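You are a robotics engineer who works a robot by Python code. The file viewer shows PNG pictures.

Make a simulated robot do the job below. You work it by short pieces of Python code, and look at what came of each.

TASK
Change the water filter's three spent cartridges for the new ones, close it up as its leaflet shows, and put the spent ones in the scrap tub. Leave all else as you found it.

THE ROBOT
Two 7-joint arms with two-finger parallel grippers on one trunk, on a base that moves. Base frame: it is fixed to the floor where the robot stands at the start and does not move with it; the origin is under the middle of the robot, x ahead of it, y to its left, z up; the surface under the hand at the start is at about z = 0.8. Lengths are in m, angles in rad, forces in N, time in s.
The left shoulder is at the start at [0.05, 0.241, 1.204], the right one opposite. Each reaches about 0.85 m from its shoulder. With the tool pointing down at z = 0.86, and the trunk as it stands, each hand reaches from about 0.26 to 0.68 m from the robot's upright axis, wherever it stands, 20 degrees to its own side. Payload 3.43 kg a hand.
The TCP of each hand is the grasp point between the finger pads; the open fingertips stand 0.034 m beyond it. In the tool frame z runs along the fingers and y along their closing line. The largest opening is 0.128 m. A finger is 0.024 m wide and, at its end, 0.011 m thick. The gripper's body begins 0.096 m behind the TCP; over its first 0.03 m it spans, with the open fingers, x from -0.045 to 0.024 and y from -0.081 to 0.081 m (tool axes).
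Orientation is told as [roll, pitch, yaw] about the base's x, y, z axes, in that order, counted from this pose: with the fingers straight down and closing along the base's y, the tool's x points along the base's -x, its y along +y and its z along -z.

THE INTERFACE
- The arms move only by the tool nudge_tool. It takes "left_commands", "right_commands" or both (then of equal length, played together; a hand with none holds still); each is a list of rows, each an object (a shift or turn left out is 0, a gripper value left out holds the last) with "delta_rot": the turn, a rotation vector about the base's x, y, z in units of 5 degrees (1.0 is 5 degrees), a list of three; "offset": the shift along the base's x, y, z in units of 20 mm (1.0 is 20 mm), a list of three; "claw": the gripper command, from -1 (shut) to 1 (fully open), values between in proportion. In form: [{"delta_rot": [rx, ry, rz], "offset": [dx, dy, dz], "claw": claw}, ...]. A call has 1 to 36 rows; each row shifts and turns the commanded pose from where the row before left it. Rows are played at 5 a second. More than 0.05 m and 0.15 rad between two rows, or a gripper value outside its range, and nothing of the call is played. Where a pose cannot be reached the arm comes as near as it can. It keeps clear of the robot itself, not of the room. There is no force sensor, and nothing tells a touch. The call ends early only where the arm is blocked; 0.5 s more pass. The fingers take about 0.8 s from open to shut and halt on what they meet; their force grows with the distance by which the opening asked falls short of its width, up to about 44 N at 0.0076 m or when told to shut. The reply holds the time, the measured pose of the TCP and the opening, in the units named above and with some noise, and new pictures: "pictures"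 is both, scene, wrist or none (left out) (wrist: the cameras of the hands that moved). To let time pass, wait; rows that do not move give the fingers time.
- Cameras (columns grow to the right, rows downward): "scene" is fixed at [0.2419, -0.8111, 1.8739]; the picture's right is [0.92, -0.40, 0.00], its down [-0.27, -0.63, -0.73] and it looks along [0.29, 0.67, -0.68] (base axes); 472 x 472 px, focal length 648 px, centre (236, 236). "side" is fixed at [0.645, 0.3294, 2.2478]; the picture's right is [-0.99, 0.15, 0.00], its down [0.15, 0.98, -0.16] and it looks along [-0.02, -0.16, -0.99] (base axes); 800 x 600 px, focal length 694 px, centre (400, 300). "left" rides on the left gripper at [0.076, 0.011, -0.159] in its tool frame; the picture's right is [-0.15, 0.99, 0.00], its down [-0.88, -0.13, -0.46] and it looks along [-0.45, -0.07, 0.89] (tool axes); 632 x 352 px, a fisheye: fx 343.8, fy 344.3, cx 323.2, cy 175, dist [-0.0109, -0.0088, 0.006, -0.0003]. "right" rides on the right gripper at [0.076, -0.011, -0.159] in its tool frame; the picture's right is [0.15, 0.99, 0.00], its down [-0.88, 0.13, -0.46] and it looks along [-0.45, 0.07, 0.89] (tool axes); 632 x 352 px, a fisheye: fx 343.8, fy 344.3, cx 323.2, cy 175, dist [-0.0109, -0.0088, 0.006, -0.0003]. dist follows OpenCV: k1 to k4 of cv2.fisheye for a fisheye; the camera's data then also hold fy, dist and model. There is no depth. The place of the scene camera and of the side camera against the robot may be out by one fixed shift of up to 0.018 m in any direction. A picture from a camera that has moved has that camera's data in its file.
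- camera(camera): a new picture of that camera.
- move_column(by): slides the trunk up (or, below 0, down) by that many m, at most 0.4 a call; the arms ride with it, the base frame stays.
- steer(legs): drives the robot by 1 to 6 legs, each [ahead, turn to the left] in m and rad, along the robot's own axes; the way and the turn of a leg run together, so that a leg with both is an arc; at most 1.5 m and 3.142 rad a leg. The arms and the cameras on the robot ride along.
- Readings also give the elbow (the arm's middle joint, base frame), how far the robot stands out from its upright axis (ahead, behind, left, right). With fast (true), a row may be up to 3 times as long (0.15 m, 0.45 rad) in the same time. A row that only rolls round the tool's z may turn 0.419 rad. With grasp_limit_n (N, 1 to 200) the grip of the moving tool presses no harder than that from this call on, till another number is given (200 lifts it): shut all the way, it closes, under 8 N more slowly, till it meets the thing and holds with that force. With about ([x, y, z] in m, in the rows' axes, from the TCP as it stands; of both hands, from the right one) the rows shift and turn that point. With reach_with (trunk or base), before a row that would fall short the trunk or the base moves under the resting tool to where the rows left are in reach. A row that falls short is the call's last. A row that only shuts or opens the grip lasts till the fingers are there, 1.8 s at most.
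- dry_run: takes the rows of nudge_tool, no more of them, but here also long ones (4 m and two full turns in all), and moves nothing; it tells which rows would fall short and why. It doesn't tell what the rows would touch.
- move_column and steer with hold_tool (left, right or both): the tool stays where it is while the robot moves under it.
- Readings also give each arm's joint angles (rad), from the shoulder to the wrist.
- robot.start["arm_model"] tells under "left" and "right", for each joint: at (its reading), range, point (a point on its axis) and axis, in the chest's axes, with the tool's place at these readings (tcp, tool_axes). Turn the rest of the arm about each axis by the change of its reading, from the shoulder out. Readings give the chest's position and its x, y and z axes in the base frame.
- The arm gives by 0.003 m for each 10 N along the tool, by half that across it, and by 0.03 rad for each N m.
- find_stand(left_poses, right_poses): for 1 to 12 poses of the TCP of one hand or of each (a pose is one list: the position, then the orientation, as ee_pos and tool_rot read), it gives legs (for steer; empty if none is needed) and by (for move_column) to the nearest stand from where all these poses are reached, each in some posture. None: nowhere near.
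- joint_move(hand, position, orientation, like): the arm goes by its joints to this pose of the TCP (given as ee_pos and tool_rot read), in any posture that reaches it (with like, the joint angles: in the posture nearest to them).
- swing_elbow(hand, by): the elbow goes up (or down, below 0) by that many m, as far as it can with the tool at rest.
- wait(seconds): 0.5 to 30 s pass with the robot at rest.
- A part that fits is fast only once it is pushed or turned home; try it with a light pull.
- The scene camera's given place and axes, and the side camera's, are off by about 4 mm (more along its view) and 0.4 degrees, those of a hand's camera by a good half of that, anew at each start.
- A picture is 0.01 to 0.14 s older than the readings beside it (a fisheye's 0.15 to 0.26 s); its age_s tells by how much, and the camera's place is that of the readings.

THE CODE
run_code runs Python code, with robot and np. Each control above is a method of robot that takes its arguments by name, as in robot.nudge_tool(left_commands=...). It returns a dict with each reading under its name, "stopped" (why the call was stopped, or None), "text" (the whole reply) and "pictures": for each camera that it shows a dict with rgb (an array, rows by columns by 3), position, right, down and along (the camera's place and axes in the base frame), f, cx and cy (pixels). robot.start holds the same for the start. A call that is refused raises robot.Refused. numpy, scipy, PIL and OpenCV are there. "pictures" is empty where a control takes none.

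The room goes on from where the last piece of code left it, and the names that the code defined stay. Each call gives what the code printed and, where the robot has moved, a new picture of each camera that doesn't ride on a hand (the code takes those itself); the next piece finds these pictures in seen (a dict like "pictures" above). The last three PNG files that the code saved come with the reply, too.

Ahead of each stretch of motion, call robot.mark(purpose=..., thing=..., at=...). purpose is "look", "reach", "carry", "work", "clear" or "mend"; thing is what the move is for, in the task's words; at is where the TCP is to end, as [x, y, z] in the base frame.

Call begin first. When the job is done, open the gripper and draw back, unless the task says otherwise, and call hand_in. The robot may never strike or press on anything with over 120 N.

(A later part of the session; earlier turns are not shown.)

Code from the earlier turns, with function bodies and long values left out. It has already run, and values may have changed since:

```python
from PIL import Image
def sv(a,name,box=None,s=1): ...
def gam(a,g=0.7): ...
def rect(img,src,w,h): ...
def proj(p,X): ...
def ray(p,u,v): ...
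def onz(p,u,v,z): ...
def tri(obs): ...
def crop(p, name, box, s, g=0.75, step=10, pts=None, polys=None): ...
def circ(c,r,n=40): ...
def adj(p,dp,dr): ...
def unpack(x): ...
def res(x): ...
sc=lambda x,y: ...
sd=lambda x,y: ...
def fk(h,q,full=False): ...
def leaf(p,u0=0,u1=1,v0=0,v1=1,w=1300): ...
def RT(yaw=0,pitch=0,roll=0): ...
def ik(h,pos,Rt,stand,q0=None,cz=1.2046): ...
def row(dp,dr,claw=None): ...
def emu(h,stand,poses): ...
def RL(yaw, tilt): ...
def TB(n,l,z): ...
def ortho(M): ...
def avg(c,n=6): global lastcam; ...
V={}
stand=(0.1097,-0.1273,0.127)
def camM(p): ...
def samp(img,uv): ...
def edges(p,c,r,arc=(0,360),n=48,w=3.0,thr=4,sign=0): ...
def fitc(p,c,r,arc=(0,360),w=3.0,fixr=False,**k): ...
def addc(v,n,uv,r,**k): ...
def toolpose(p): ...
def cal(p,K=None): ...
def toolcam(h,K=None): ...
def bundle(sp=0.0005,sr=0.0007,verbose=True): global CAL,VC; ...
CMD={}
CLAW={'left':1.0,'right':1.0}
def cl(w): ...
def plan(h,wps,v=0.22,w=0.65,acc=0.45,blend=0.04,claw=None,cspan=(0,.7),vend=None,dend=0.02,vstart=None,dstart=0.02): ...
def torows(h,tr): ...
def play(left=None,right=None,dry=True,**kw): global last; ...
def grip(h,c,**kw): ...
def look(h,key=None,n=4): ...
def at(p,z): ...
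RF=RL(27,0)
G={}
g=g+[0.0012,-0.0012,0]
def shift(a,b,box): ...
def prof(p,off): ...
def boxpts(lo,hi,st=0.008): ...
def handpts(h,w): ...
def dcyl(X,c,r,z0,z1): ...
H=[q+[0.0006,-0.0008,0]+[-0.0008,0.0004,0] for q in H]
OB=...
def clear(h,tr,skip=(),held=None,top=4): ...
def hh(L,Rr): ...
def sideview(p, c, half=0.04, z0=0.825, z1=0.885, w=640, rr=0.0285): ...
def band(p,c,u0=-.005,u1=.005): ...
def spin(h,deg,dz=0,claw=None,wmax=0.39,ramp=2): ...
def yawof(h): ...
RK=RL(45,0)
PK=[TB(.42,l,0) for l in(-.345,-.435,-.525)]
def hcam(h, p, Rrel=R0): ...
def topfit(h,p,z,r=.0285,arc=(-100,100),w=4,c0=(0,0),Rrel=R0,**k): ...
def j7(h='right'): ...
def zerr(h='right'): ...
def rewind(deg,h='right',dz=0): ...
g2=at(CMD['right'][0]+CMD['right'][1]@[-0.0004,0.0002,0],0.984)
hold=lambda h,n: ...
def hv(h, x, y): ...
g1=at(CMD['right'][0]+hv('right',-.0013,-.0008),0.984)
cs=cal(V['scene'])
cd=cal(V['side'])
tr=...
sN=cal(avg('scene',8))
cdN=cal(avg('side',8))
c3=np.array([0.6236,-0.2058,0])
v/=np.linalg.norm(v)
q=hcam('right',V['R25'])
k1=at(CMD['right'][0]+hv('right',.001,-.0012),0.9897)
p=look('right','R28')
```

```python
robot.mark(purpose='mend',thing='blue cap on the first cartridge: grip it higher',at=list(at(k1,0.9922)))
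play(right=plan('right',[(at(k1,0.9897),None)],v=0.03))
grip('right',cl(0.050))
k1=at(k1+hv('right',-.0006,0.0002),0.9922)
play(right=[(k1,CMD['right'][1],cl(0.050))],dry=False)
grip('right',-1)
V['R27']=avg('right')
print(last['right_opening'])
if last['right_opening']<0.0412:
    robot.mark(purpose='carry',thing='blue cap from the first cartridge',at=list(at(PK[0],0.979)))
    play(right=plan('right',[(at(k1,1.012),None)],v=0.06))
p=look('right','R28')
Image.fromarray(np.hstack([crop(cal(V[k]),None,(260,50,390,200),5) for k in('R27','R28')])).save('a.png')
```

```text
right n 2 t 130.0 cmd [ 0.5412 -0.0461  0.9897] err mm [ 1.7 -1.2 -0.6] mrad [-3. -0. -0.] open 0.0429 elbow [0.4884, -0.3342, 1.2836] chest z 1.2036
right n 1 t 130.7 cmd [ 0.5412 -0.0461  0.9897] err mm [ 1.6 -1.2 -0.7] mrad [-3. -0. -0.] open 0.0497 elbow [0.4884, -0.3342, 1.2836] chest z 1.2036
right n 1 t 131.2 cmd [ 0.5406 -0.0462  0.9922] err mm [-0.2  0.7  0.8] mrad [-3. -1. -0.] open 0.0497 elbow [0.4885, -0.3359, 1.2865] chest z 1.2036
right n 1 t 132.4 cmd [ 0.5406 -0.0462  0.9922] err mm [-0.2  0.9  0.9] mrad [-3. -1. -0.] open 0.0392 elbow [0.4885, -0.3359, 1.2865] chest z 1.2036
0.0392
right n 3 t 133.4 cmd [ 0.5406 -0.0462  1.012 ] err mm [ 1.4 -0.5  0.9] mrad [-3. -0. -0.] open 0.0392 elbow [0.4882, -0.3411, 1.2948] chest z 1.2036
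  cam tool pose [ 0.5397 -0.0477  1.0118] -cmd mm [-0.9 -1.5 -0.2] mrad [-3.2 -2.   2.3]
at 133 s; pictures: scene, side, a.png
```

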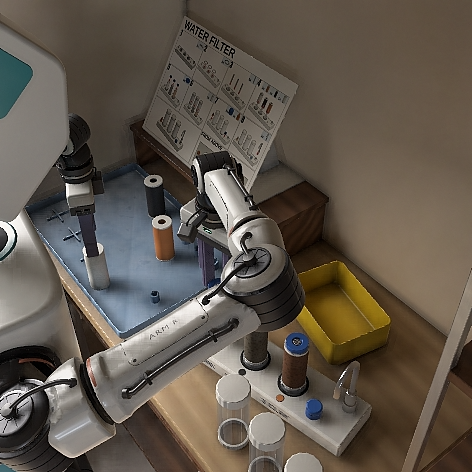

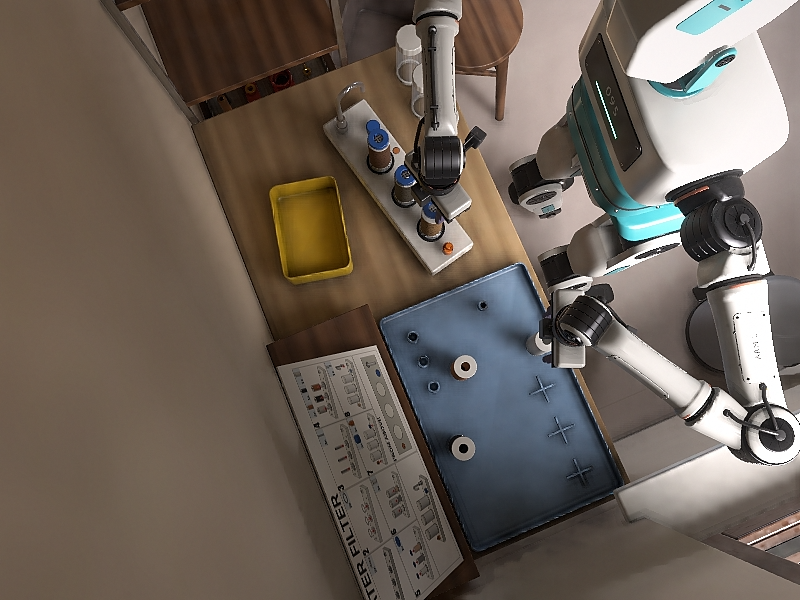

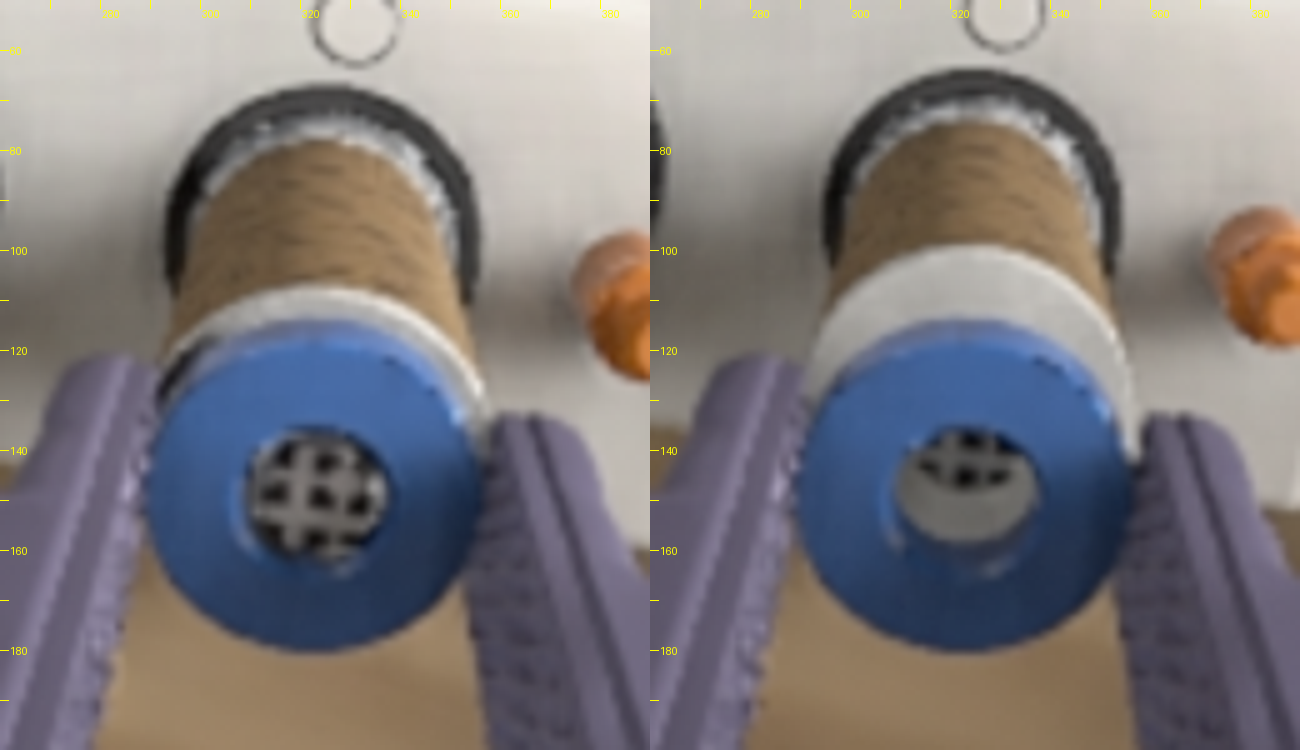

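```python
G['k1']=k1.copy()
ZC=0.9848
tr=plan('right',[(at(PK[0],1.02),RF),(at(PK[0],ZC),RF)],blend=0.025,vend=0.025,dend=0.006)
play(right=tr)
p=look('right','R29')
crop(p,'a.png',(200,40,460,240),4)
```

```text
right n 10 t 135.7 cmd [ 0.4877 -0.2395  0.9848] err mm [-0.2  0.6 -0.1] mrad [-3. -0. -0.] open 0.0392 elbow [0.4399, -0.5265, 1.2859] chest z 1.2025
  cam tool pose [ 0.4873 -0.24    0.9841] -cmd mm [-0.4 -0.5 -0.7] mrad [-4.8 -2.1  2.4]
at 136 s; pictures: scene, side, a.png
```

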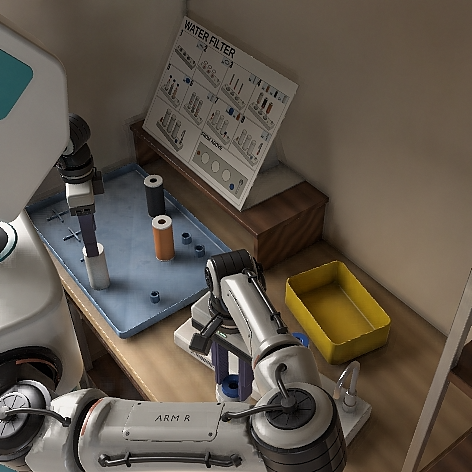

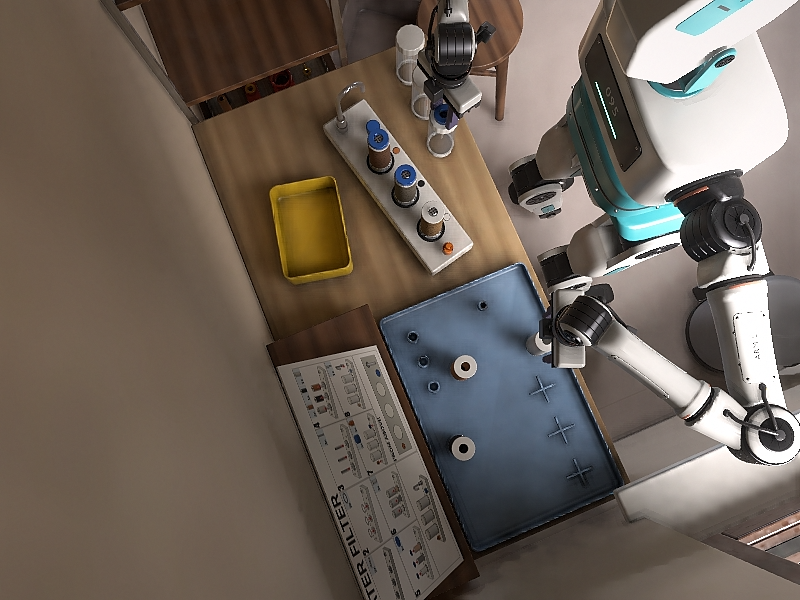

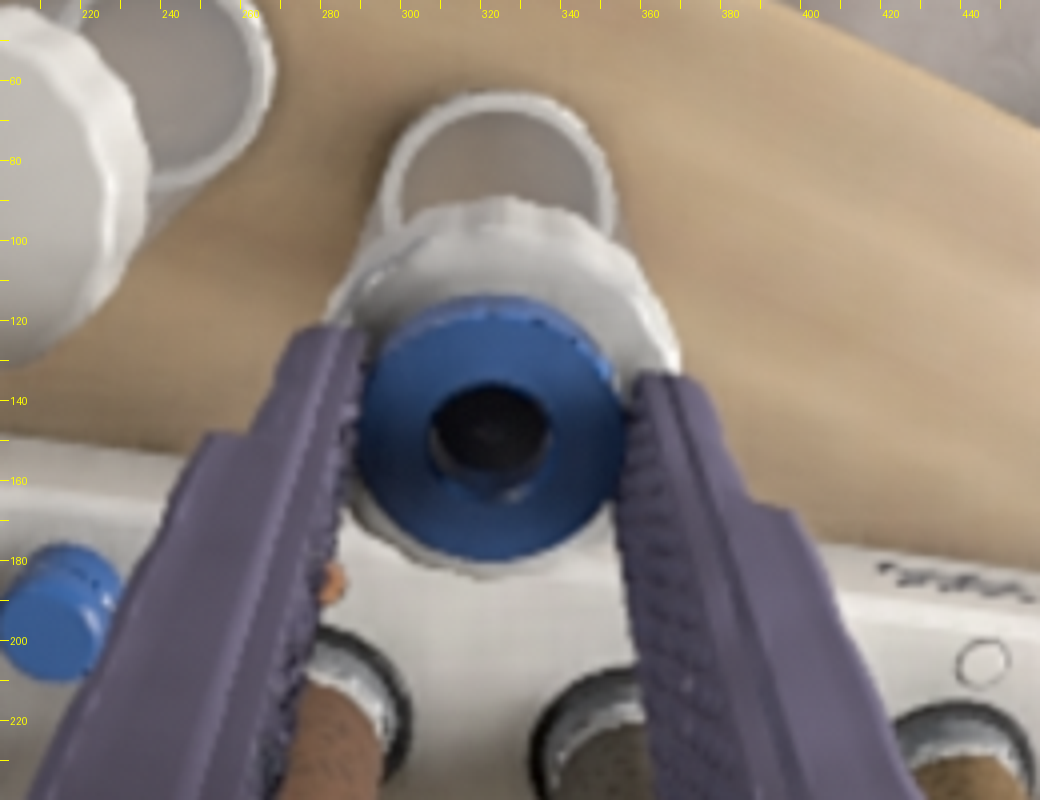

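```python
def capfit(h,p,ztop):
    c,r_,e,n=fitc(hcam(h,p),[0,0,ztop],.020,arc=(-80,80),w=4)
    c2,r2,e2,n2=fitc(hcam(h,p),[c[0],c[1],ztop],.0078,arc=(0,360),w=2)
    print('  cap',c,round(r_,4),round(e,2),'hole',c2,round(r2,4),round(e2,2));return c
for k,z in(('R25',.963-1.015),('R26',.963-.9897),('R27',.963-.9922),('R29',.963-.9922)):capfit('right',V[k],z)
robot.mark(purpose='clear',thing='first blue cap',at=list(at(PK[0],1.02)))
play(right=[(CMD['right'][0]+[0,0,-0.0005],RF,cl(0.052))],dry=False)
G['c1']=CMD['right'][0].copy();V['R30']=avg('right');capfit('right',V['R30'],.963-.9922)
robot.mark(purpose='reach',thing='blue cap on the second cartridge',at=list(at(g2,0.9922)))
play(right=plan('right',[(at(PK[0],1.025),RF),(at(g2,1.025),RF),(at(g2,1.006),RF)],blend=[.025,.018]))
p=look('right','R31');c=capfit('right',V['R31'],.963-1.006)
crop(p,'a.png',(200,40,460,240),4)
```

```text
cap [ 0.0011 -0.0012 -0.052 ] 0.0197 0.22 hole [ 0.0011 -0.0017 -0.052 ] 0.0079 0.3
  cap [-0.0014  0.0009 -0.0267] 0.0197 0.18 hole [-0.0013  0.0004 -0.0267] 0.0078 0.37
  cap [ 0.001  -0.     -0.0292] 0.0199 0.14 hole [ 0.0009 -0.0004 -0.0292] 0.0079 0.28
  cap [ 0.0009 -0.0001 -0.0292] 0.02 0.13 hole [ 0.001  -0.0002 -0.0292] 0.0084 0.2
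right n 1 t 136.5 cmd [ 0.4877 -0.2395  0.9843] err mm [-0.3  0.6  0.4] mrad [-3. -1. -0.] open 0.0519 elbow [0.4399, -0.5265, 1.2859] chest z 1.2025
  cap [ 0.0011  0.     -0.0292] 0.0198 0.13 hole [ 0.0005 -0.0001 -0.0292] 0.0087 0.13
right n 9 t 138.8 cmd [ 0.5821 -0.1255  1.006 ] err mm [ 1.4 -0.4  1. ] mrad [-3. -0. -0.] open 0.0519 elbow [0.4851, -0.4056, 1.2866] chest z 1.2021
  cam tool pose [ 0.5828 -0.1265  1.0063] -cmd mm [ 0.6 -1.   0.3] mrad [-3.  -2.1  3.2]
  cap [ 0.0007  0.0006 -0.043 ] 0.0197 0.15 hole [ 0.001   0.0003 -0.043 ] 0.0078 0.39
at 139 s; pictures: scene, side, a.png
```

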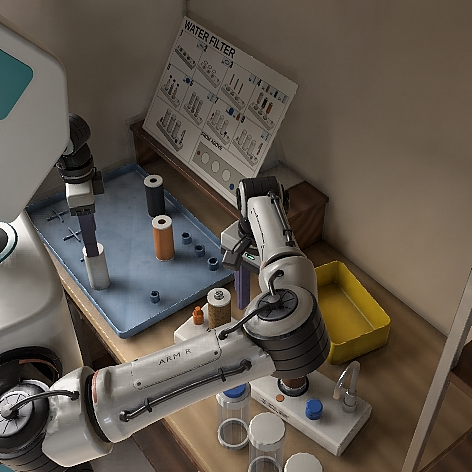

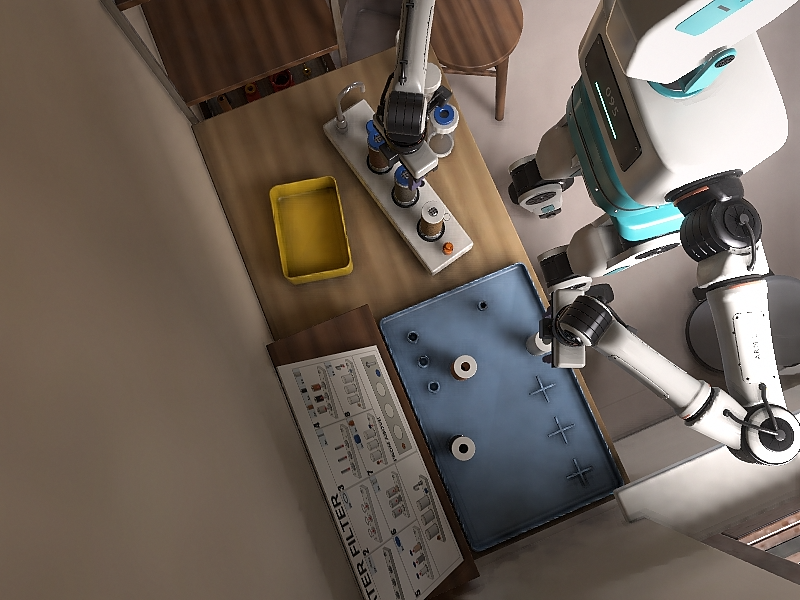

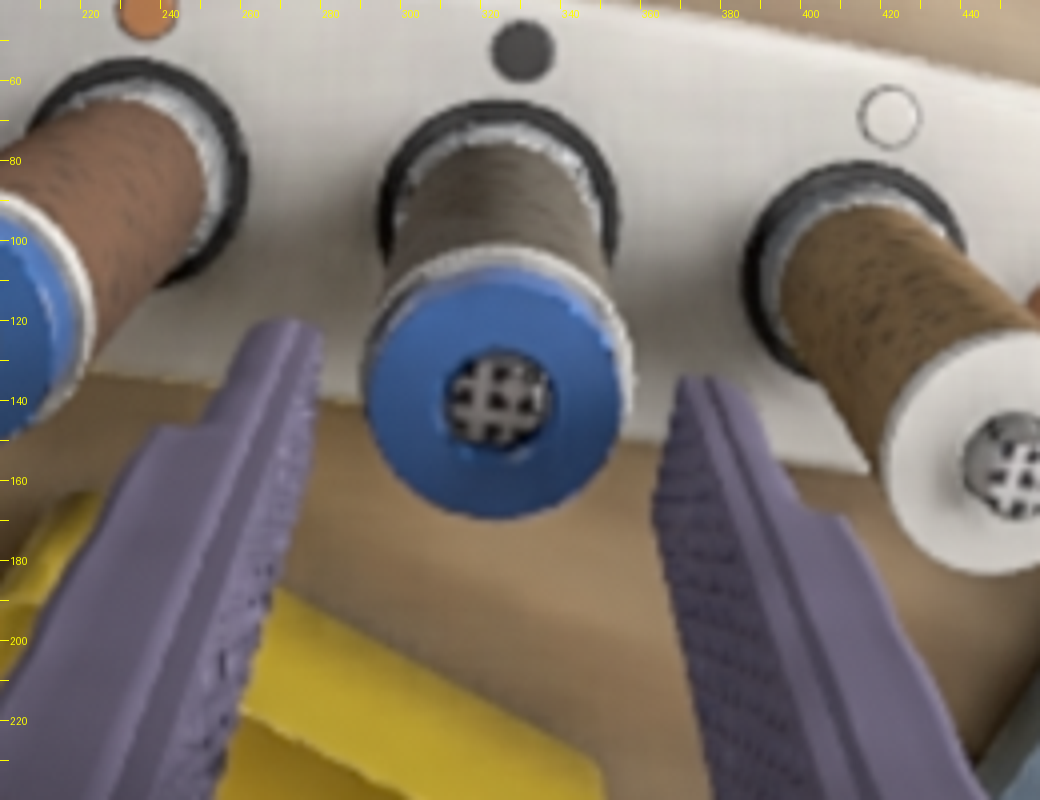

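```python
k2=at(CMD['right'][0]+hv('right',.0002,.0005),0.9922)
play(right=plan('right',[(k2,None)],v=0.08))
grip('right',-1)
p=look('right','R32',6);capfit('right',V['R32'],.963-.9922)
assert last['right_opening']<0.0412
robot.mark(purpose='carry',thing='blue cap from the second cartridge',at=list(at(PK[1],ZC)))
play(right=[(at(k2,0.9942),RF,-1)],dry=False)
p=look('right','R33',6)
print('neighbour shift',shift(V['R32'],V['R33'],(420,125,500,195)),'core',shift(V['R32'],V['R33'],(313,138,334,157)),'cart rim',shift(V['R32'],V['R33'],(305,100,345,111)))
Image.fromarray(np.hstack([crop(cal(V[k]),None,(260,50,390,200),5) for k in('R32','R33')])).save('a.png')
```

```text
right n 2 t 139.6 cmd [ 0.5821 -0.125   0.9922] err mm [-0.1 -0.2  0. ] mrad [-3. -0. -0.] open 0.0519 elbow [0.4867, -0.4041, 1.2821] chest z 1.2021
right n 1 t 140.9 cmd [ 0.5821 -0.125   0.9922] err mm [-0.1 -0.3 -0.1] mrad [-3. -0. -0.] open 0.039 elbow [0.4867, -0.4041, 1.2821] chest z 1.2021
  cam tool pose [ 0.5829 -0.1263  0.9926] -cmd mm [ 0.8 -1.3  0.4] mrad [-2.5 -2.5  3.8]
  cap [ 0.0001 -0.     -0.0292] 0.0199 0.13 hole [ 0.0008 -0.0004 -0.0292] 0.0078 0.31
right n 1 t 141.5 cmd [ 0.5821 -0.125   0.9942] err mm [ 1.  -0.3 -0.3] mrad [-3. -0.  2.] open 0.039 elbow [0.4867, -0.4041, 1.2821] chest z 1.2021
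  cam tool pose [ 0.5829 -0.1252  0.9941] -cmd mm [ 0.8 -0.2 -0.1] mrad [-3.8 -2.9  3.6]
neighbour shift (array([-0.9057, -1.7849]), 0.9955125416371075) core (array([-0.7686, -1.8034]), 0.9619092246514078) cart rim (array([-0.6028, -1.7415]), 0.9953757311467151)
at 142 s; pictures: scene, side, a.png
```

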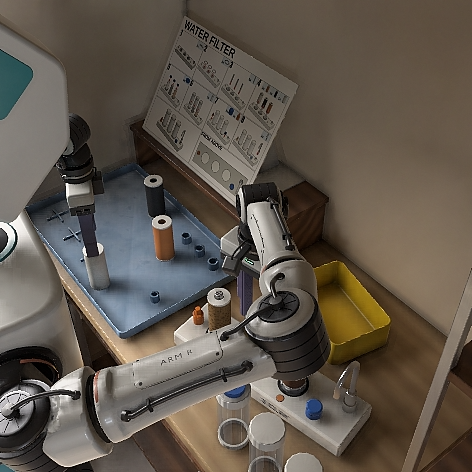

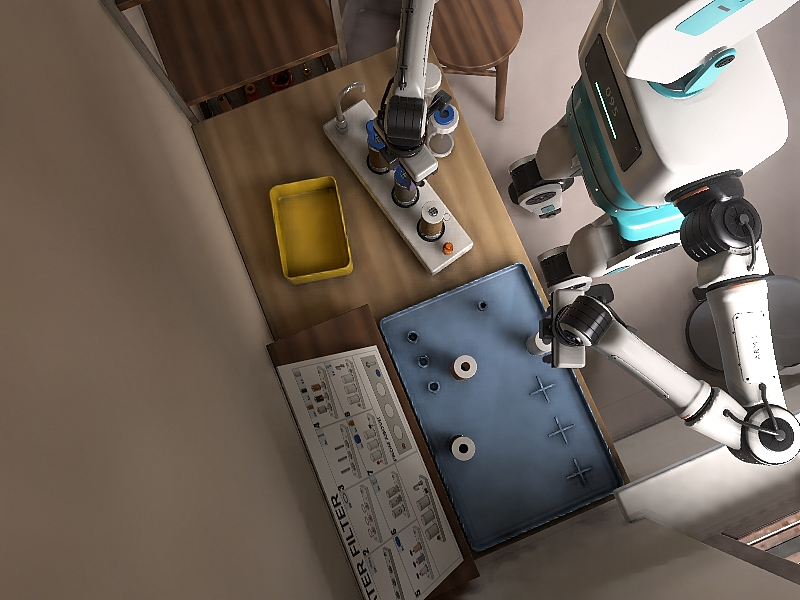

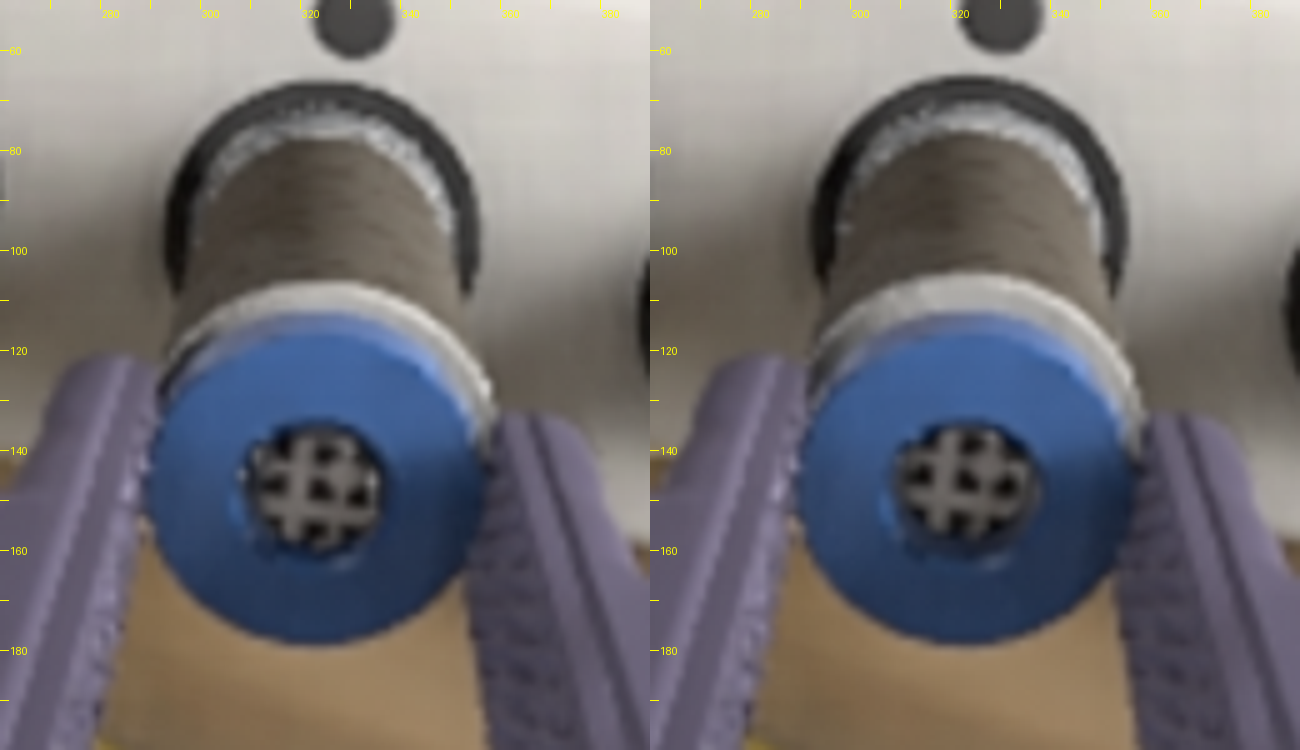

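```python
G['k2']=k2.copy()
play(right=plan('right',[(at(k2,1.025),RF),(at(PK[1],1.025),RF),(at(PK[1],ZC),RF)],blend=[.016,.025],vstart=.06,dstart=.01,vend=0.025,dend=0.006))
p=look('right','R34')
robot.mark(purpose='clear',thing='second blue cap',at=list(at(PK[1],1.02)))
play(right=[(CMD['right'][0]+[0,0,-0.0005],RF,cl(0.052))],dry=False)
G['c2']=CMD['right'][0].copy();V['R35']=avg('right');capfit('right',V['R35'],.963-.9922)
robot.mark(purpose='reach',thing='blue cap on the third cartridge',at=list(at(g,0.9922)))
tr=plan('right',[(at(PK[1],1.025),RF),(at(g,1.025),RF),(at(g,1.006),RF)],blend=[.025,.018]);clear('right',tr)
play(right=tr)
p=look('right','R36');c=capfit('right',V['R36'],.963-1.006)
Image.fromarray(np.hstack([crop(cal(V[k]),None,(240,40,410,220),4) for k in('R35','R36')])).save('a.png')
```

```text
right n 12 t 144.3 cmd [ 0.5083 -0.3271  0.9848] err mm [0.8 0.3 0.1] mrad [-4.  4.  2.] open 0.039 elbow [0.3788, -0.5924, 1.2697] chest z 1.2069
  cam tool pose [ 0.508  -0.327   0.9851] -cmd mm [-0.3  0.   0.3] mrad [-4.7  3.1  3.3]
right n 1 t 145.1 cmd [ 0.5083 -0.3271  0.9843] err mm [ 0.9  0.4 -0.6] mrad [-3.  2.  2.] open 0.052 elbow [0.3817, -0.595, 1.2657] chest z 1.2068
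  cap [ 0.0006  0.0001 -0.0292] 0.0199 0.16 hole [ 0.0001 -0.0001 -0.0292] 0.0088 0.19
right clear [('H3', 0.003), ('P2', 0.009), ('P3', 0.025), ('P1', 0.025)]
right n 9 t 147.3 cmd [ 0.6225 -0.2057  1.006 ] err mm [-0.9  1.7 -0.1] mrad [-4.  4.  2.] open 0.052 elbow [0.4713, -0.4618, 1.2811] chest z 1.2026
  cam tool pose [ 0.6222 -0.2048  1.0058] -cmd mm [-0.3  0.8 -0.2] mrad [-5.2  3.8  3.1]
  cap [-0.0005 -0.0013 -0.043 ] 0.0197 0.15 hole [-0.0009 -0.0012 -0.043 ] 0.0085 0.28
at 147 s; pictures: scene, side, a.png
```

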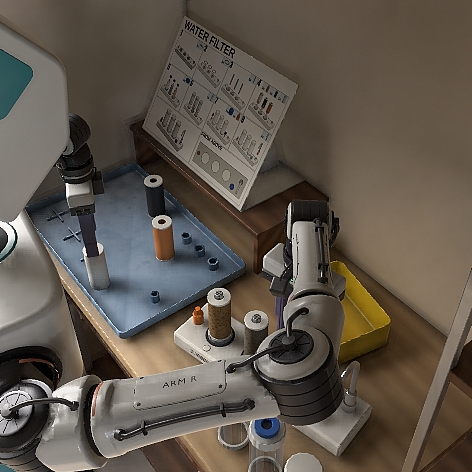

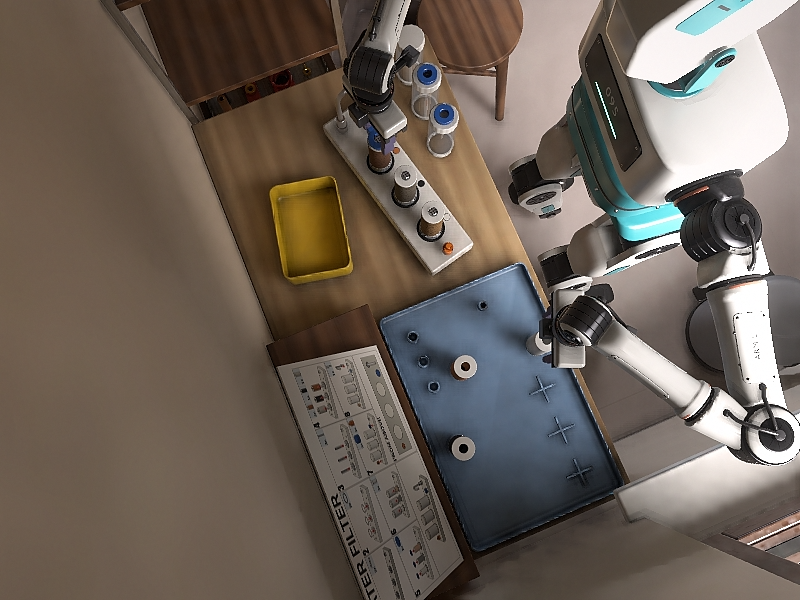

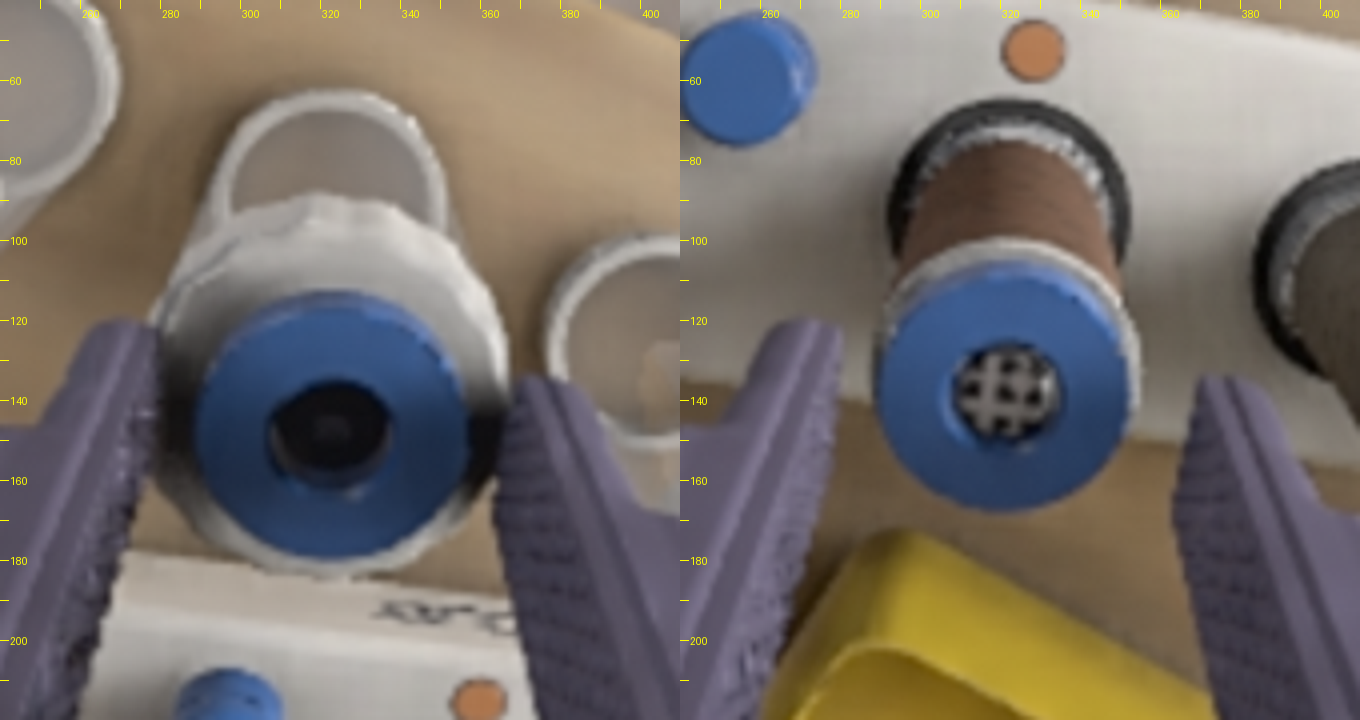

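```python
k3=at(CMD['right'][0]+hv('right',-.0007,-.0012),0.9922)
play(right=plan('right',[(k3,None)],v=0.08))
grip('right',-1)
p=look('right','R37',6);capfit('right',V['R37'],.963-.9922)
assert last['right_opening']<0.0412
G['k3']=k3.copy()
robot.mark(purpose='carry',thing='blue cap from the third cartridge',at=list(at(PK[2],ZC)))
tr=plan('right',[(at(k3,1.035),RF),(at(PK[2],1.035),RF),(at(PK[2],ZC),RF)],blend=[.022,.035],vstart=.06,dstart=.01,vend=0.025,dend=0.006)
clear('right',tr,skip=('H3','P3'))
play(right=tr)
p=look('right','R38')
crop(p,'a.png',(200,40,460,240),4)
```

```text
right n 2 t 148.0 cmd [ 0.6225 -0.2071  0.9922] err mm [ 0.8  1.4 -0.5] mrad [-5.  1.  2.] open 0.052 elbow [0.4722, -0.4605, 1.2759] chest z 1.2026
right n 1 t 149.3 cmd [ 0.6225 -0.2071  0.9922] err mm [-0.1 -0.2  0. ] mrad [-5.  1.  2.] open 0.0389 elbow [0.4722, -0.4605, 1.2759] chest z 1.2026
  cam tool pose [ 0.6225 -0.2067  0.9931] -cmd mm [0.  0.4 0.9] mrad [-4.4  1.4  2. ]
  cap [ 0.0015 -0.     -0.0292] 0.02 0.16 hole [ 0.0022 -0.0005 -0.0292] 0.0076 0.23
right clear [('spout', 0.037), ('post', 0.045), ('P2', 0.048), ('H2', 0.058)]
right n 12 t 152.0 cmd [ 0.5289 -0.4146  0.9848] err mm [ 0.4  1.1 -0.4] mrad [-6.  3.  2.] open 0.0389 elbow [0.3253, -0.6363, 1.2347] chest z 1.2023
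  cam tool pose [ 0.5285 -0.4149  0.9837] -cmd mm [-0.4 -0.3 -1.1] mrad [-4.8  2.7  3.5]
at 152 s; pictures: scene, side, a.png
```

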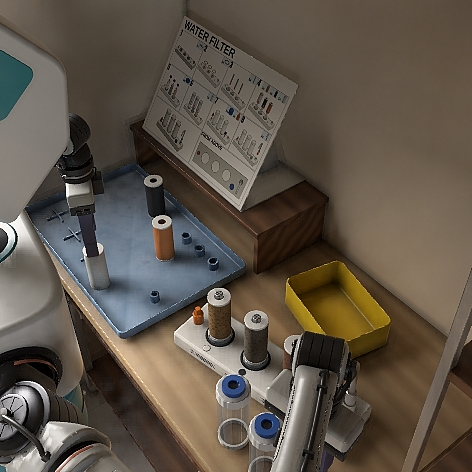

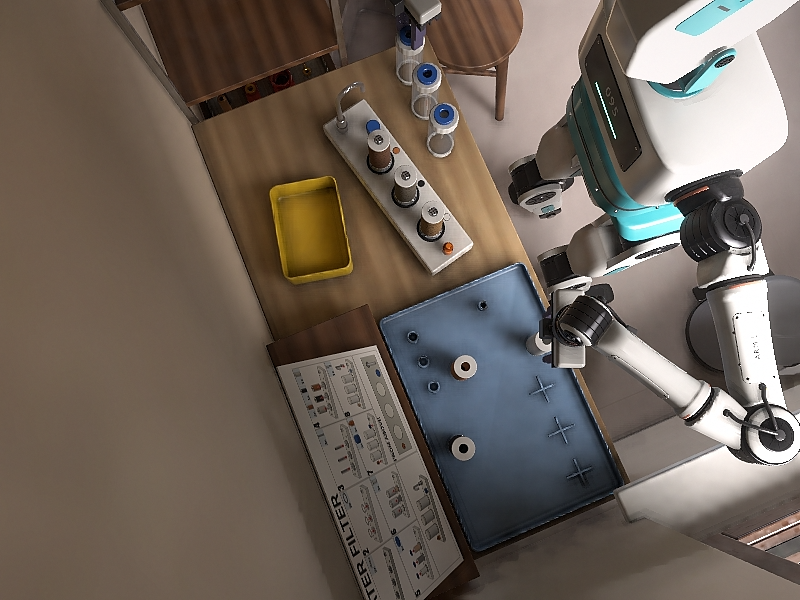

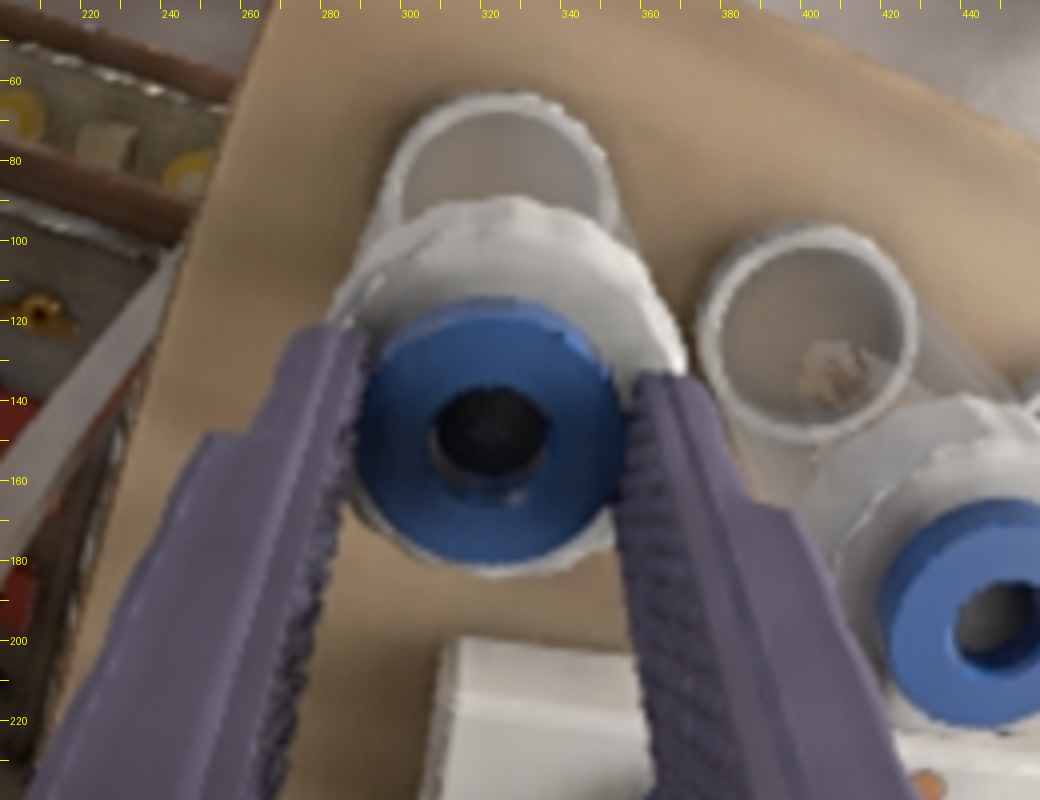

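```python
robot.mark(purpose='clear',thing='third blue cap',at=list(at(PK[2],1.02)))
play(right=[(CMD['right'][0]+[0,0,-0.0005],RF,cl(0.052))],dry=False)
G['c3']=CMD['right'][0].copy();V['R39']=avg('right')
for k in(1,2,3):OB['P%d'%k]=(PK[k-1],.029,.8,.958);OB['H%d'%k]=(H[k-1],.0225,.83,.964)
RS=RL(22,22)
def tcpS(c,zbot,R=RS): return at(c,zbot+0.093)-0.015*R[:,2]
TS=[np.array(x) for x in([.772,-.022,0],[.80,-.083,0],[.775,-.14,0])]
AX=[np.array([0.5405,-0.0457,0]),np.array([0.5818,-0.1256,0]),np.array([0.6227,-0.2060,0])]
save=dict(CMD),dict(CLAW);rows=[]
for i in range(3):
    pre=[(at(CMD['right'][0],1.04),RF),(tcpS(AX[i],.93),RS),(tcpS(AX[i],.852),RS)]
    t1=plan('right',pre,blend=[.03,.03],claw=cl(.06));rows=torows('right',t1);CMD['right']=t1[-1][:2]
    t2=plan('right',[(tcpS(AX[i],.98),RS),(tcpS(TS[i],.975),RS),(tcpS(TS[i],.802),RS)],blend=[.012,.06])
    clear('right',t1,skip=('H%d'%(i+1),));clear('right',t2[6:]);CMD.update(save[0])
    w=[(q,Q,c) for q,Q,c in(t1+t2)[1::2]]+[t2[-1]]
    print(len(w),robot.dry_run(right_commands=torows('right',w))['text'][:200],ik('right',tcpS(TS[i],.802),RS,stand)[0])
```

```text
right n 1 t 152.8 cmd [ 0.5289 -0.4146  0.9843] err mm [0.3 1.  0.1] mrad [-5.  1.  2.] open 0.0522 elbow [0.3275, -0.636, 1.2386] chest z 1.2023
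right clear [('P3', 0.001), ('H2', 0.02), ('P2', 0.022), ('P1', 0.045)]
right clear [('H2', 0.047), ('H1', 0.068), ('table', 0.073), ('H3', 0.077)]
17 every row is in reach [ 1.4076 -0.0672 -1.5207  0.7156  1.2105 -1.1601  0.5794]
right clear [('P3', 0.001), ('H1', 0.02), ('H3', 0.02), ('P2', 0.022)]
right clear [('H3', 0.044), ('H2', 0.054), ('table', 0.073), ('spout', 0.084)]
16 every row is in reach [ 1.4023  0.0688 -1.4939  0.7601  1.2341 -1.1481  0.4776]
right clear [('P3', 0.002), ('spout', 0.011), ('H2', 0.02), ('P2', 0.022)]
right clear [('H3', 0.034), ('spout', 0.037), ('H2', 0.061), ('table', 0.073)]
14 every row is in reach [ 1.3898  0.3274 -1.5091  1.1295  1.2025 -1.1761  0.5948]
at 153 s; pictures: scene, side
```

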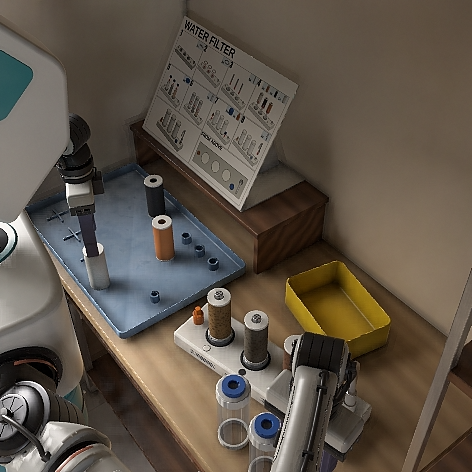

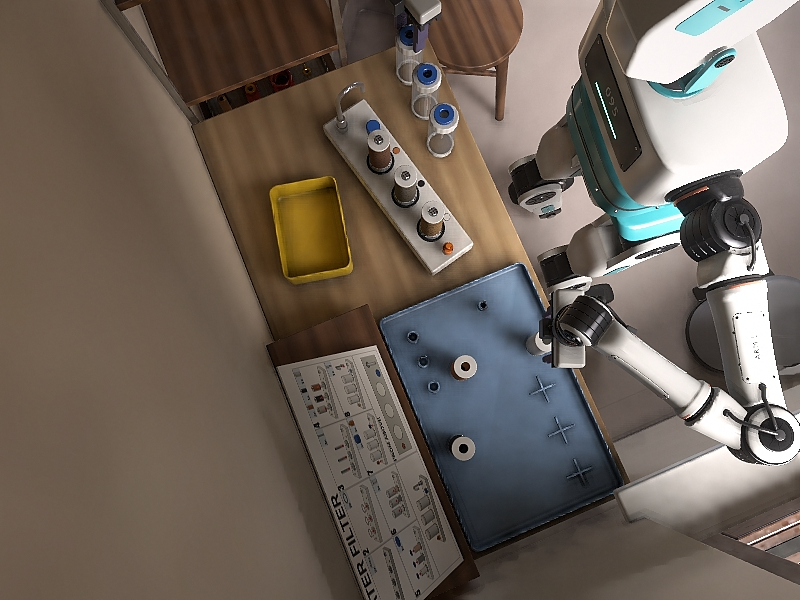

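```python
TS=[np.array(x) for x in([.772,-.014,0],[.775,-.082,0],[.778,-.149,0])]
crop(cal(avg('side')),'b.png',(255,165,365,295),7,polys=[circ(at(t,z),.0225) for t in TS for z in(.802,.87)])
robot.mark(purpose='reach',thing='spent clay cartridge',at=list(tcpS(AX[2],.852)))
tr=plan('right',[(at(CMD['right'][0],1.045),RF),(tcpS(AX[2],.935),RS),(tcpS(AX[2],.872),RS)],blend=[.03,.04]);clear('right',tr,skip=('P3',))
tr=[(q,Q,cl(.052) if i<3 else cl(.060)) for i,(q,Q,c) in enumerate(tr)]
play(right=tr)
p=look('right','R40')
crop(p,'a.png',(180,0,480,240),4,polys=[circ(at(AX[2],.955),.022),circ(at(AX[2],.852),.022)])
```

```text
right clear [('H3', 0.003), ('spout', 0.017), ('P2', 0.023), ('H2', 0.031)]
right n 12 t 155.6 cmd [ 0.6175 -0.2081  0.9789] err mm [-0.6 -1.1 -0.2] mrad [-5.  0.  5.] open 0.06 elbow [0.4512, -0.519, 1.2716] chest z 1.2028
  cam tool pose [ 0.6161 -0.2096  0.9779] -cmd mm [-1.3 -1.5 -1. ] mrad [-4.9  1.2  5.8]
at 156 s; pictures: scene, side, b.png, a.png
```

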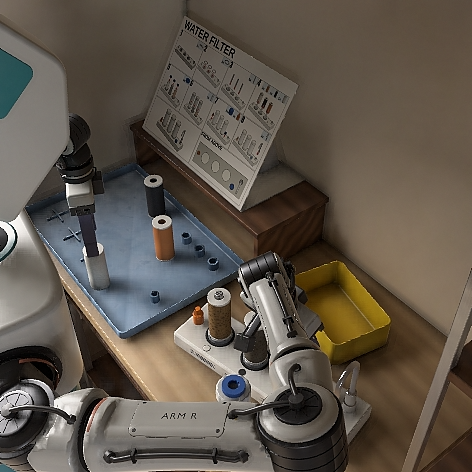

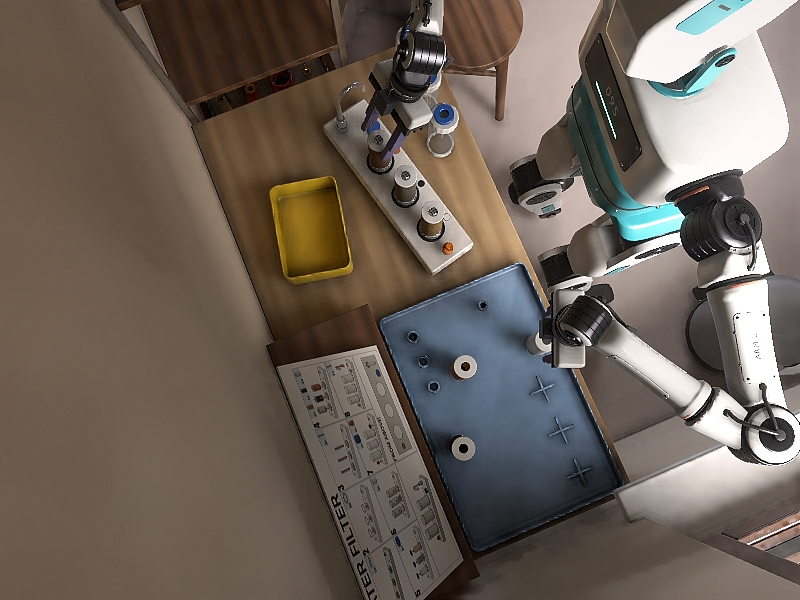

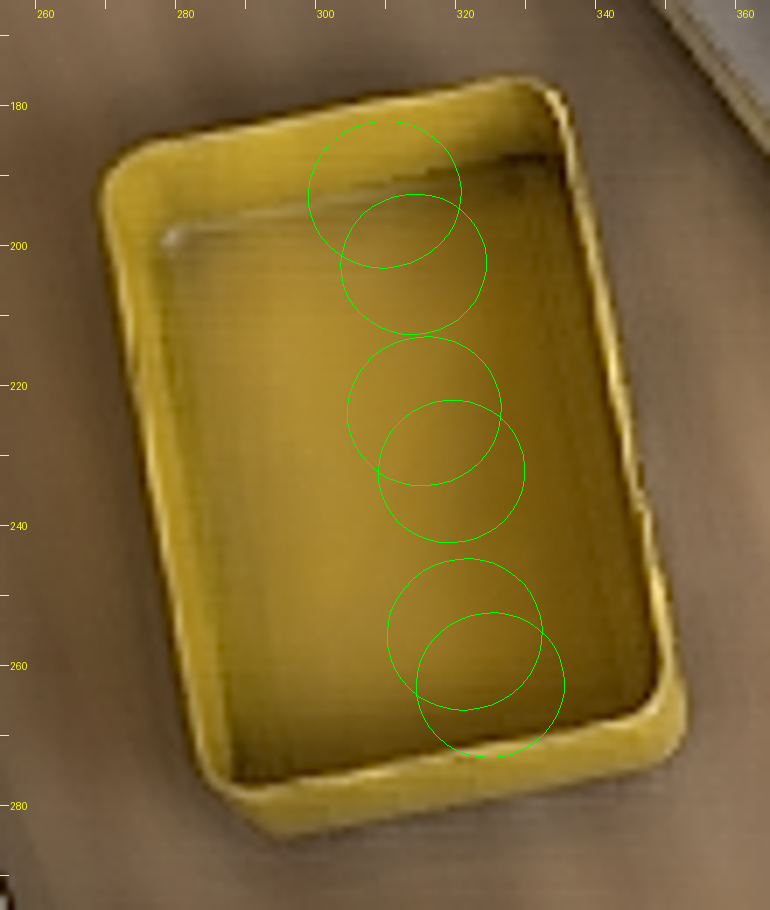

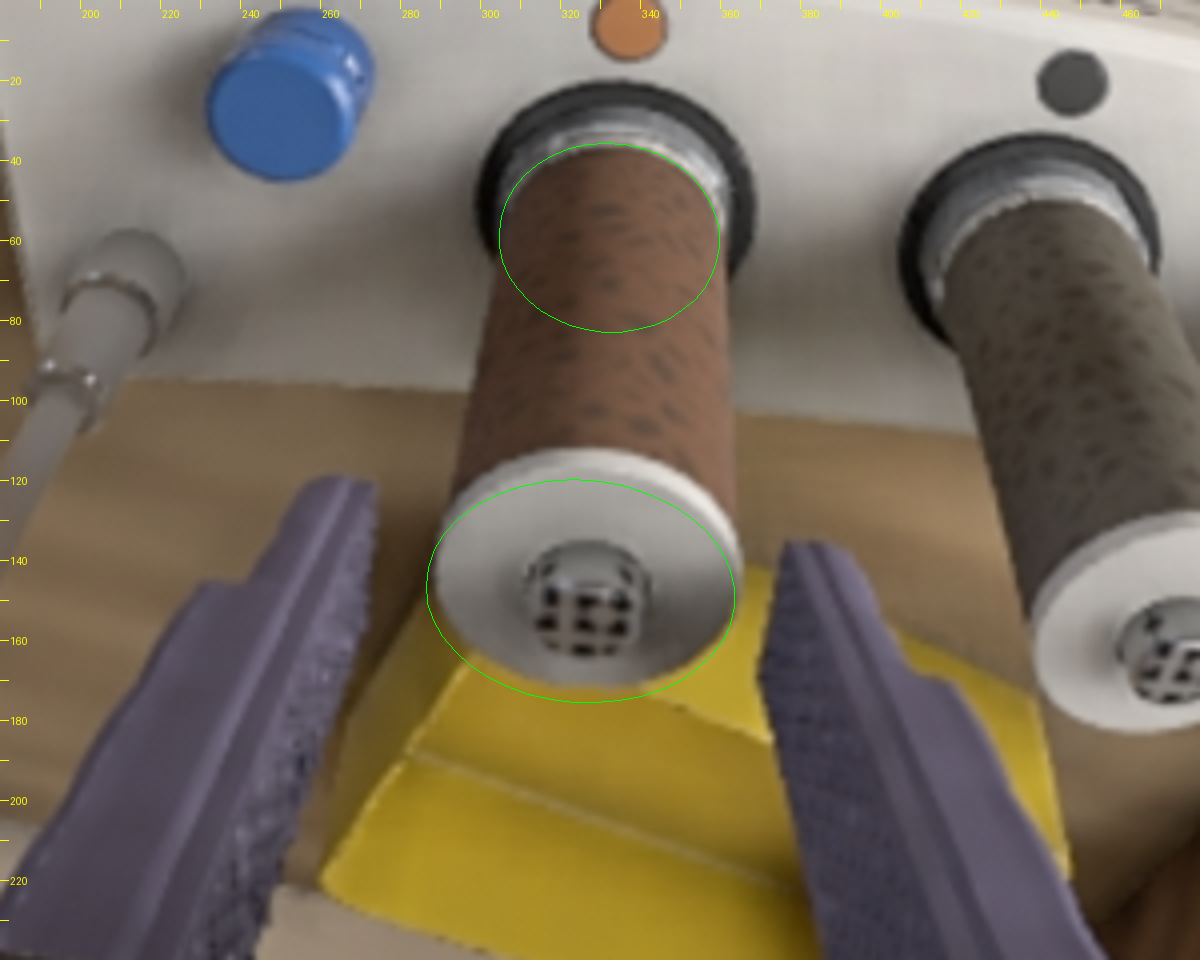

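```python
RS0=RL(0,22)
def cartfit(h,p,z,Rrel,c0=(0,0),arc=(-70,70)):
    c,r_,e,n=fitc(hcam(h,p,Rrel),[c0[0],c0[1],z],.022,arc=arc,w=5);print('  top',c,round(r_,4),round(e,2),n);return c
for z in(.955,.953):c=cartfit('right',V['R40'],z-.9789,RS0,(.0056,0))
TS=[np.array(x) for x in([.772,-.012,0],[.775,-.079,0],[.778,-.146,0])]
s3=CMD['right'][0]+hv('right',0,c[1])+[0,0,-0.02]
play(right=plan('right',[(s3,None)],v=0.1))
grip('right',-1)
p=look('right','R41')
robot.mark(purpose='carry',thing='spent clay cartridge, into the scrap tub',at=list(tcpS(TS[2],.802)))
play(right=plan('right',[(s3+[0,0,0.03],None)],v=0.06))
p2=look('right','R42')
Image.fromarray(np.hstack([crop(cal(V[k]),None,(240,0,410,220),4) for k in('R41','R42')])).save('a.png')
```

```text
top [ 0.006   0.0017 -0.0239] 0.0214 0.18 48
  top [ 0.008   0.0018 -0.0259] 0.0217 0.17 48
right n 3 t 156.5 cmd [ 0.6168 -0.2064  0.9589] err mm [ 0.5 -1.  -0.5] mrad [-5.  0.  5.] open 0.06 elbow [0.4489, -0.5161, 1.2592] chest z 1.2028
right n 1 t 158.0 cmd [ 0.6168 -0.2064  0.9589] err mm [ 0.5 -1.1 -0.5] mrad [-4. -0. -2.] open 0.0434 elbow [0.4489, -0.5161, 1.2592] chest z 1.2028
  cam tool pose [ 0.6163 -0.2067  0.9585] -cmd mm [-0.5 -0.3 -0.4] mrad [-5.1  0.4 -2.5]
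right n 4 t 159.3 cmd [ 0.6168 -0.2064  0.9889] err mm [-0.3 -0.7  0.2] mrad [ 2. -2. -3.] open 0.0432 elbow [0.4478, -0.5236, 1.2734] chest z 1.2041
  cam tool pose [ 0.6163 -0.2073  0.9891] -cmd mm [-0.5 -0.9  0.2] mrad [ 0.5 -2.2 -2.7]
at 159 s; pictures: scene, side, a.png
```

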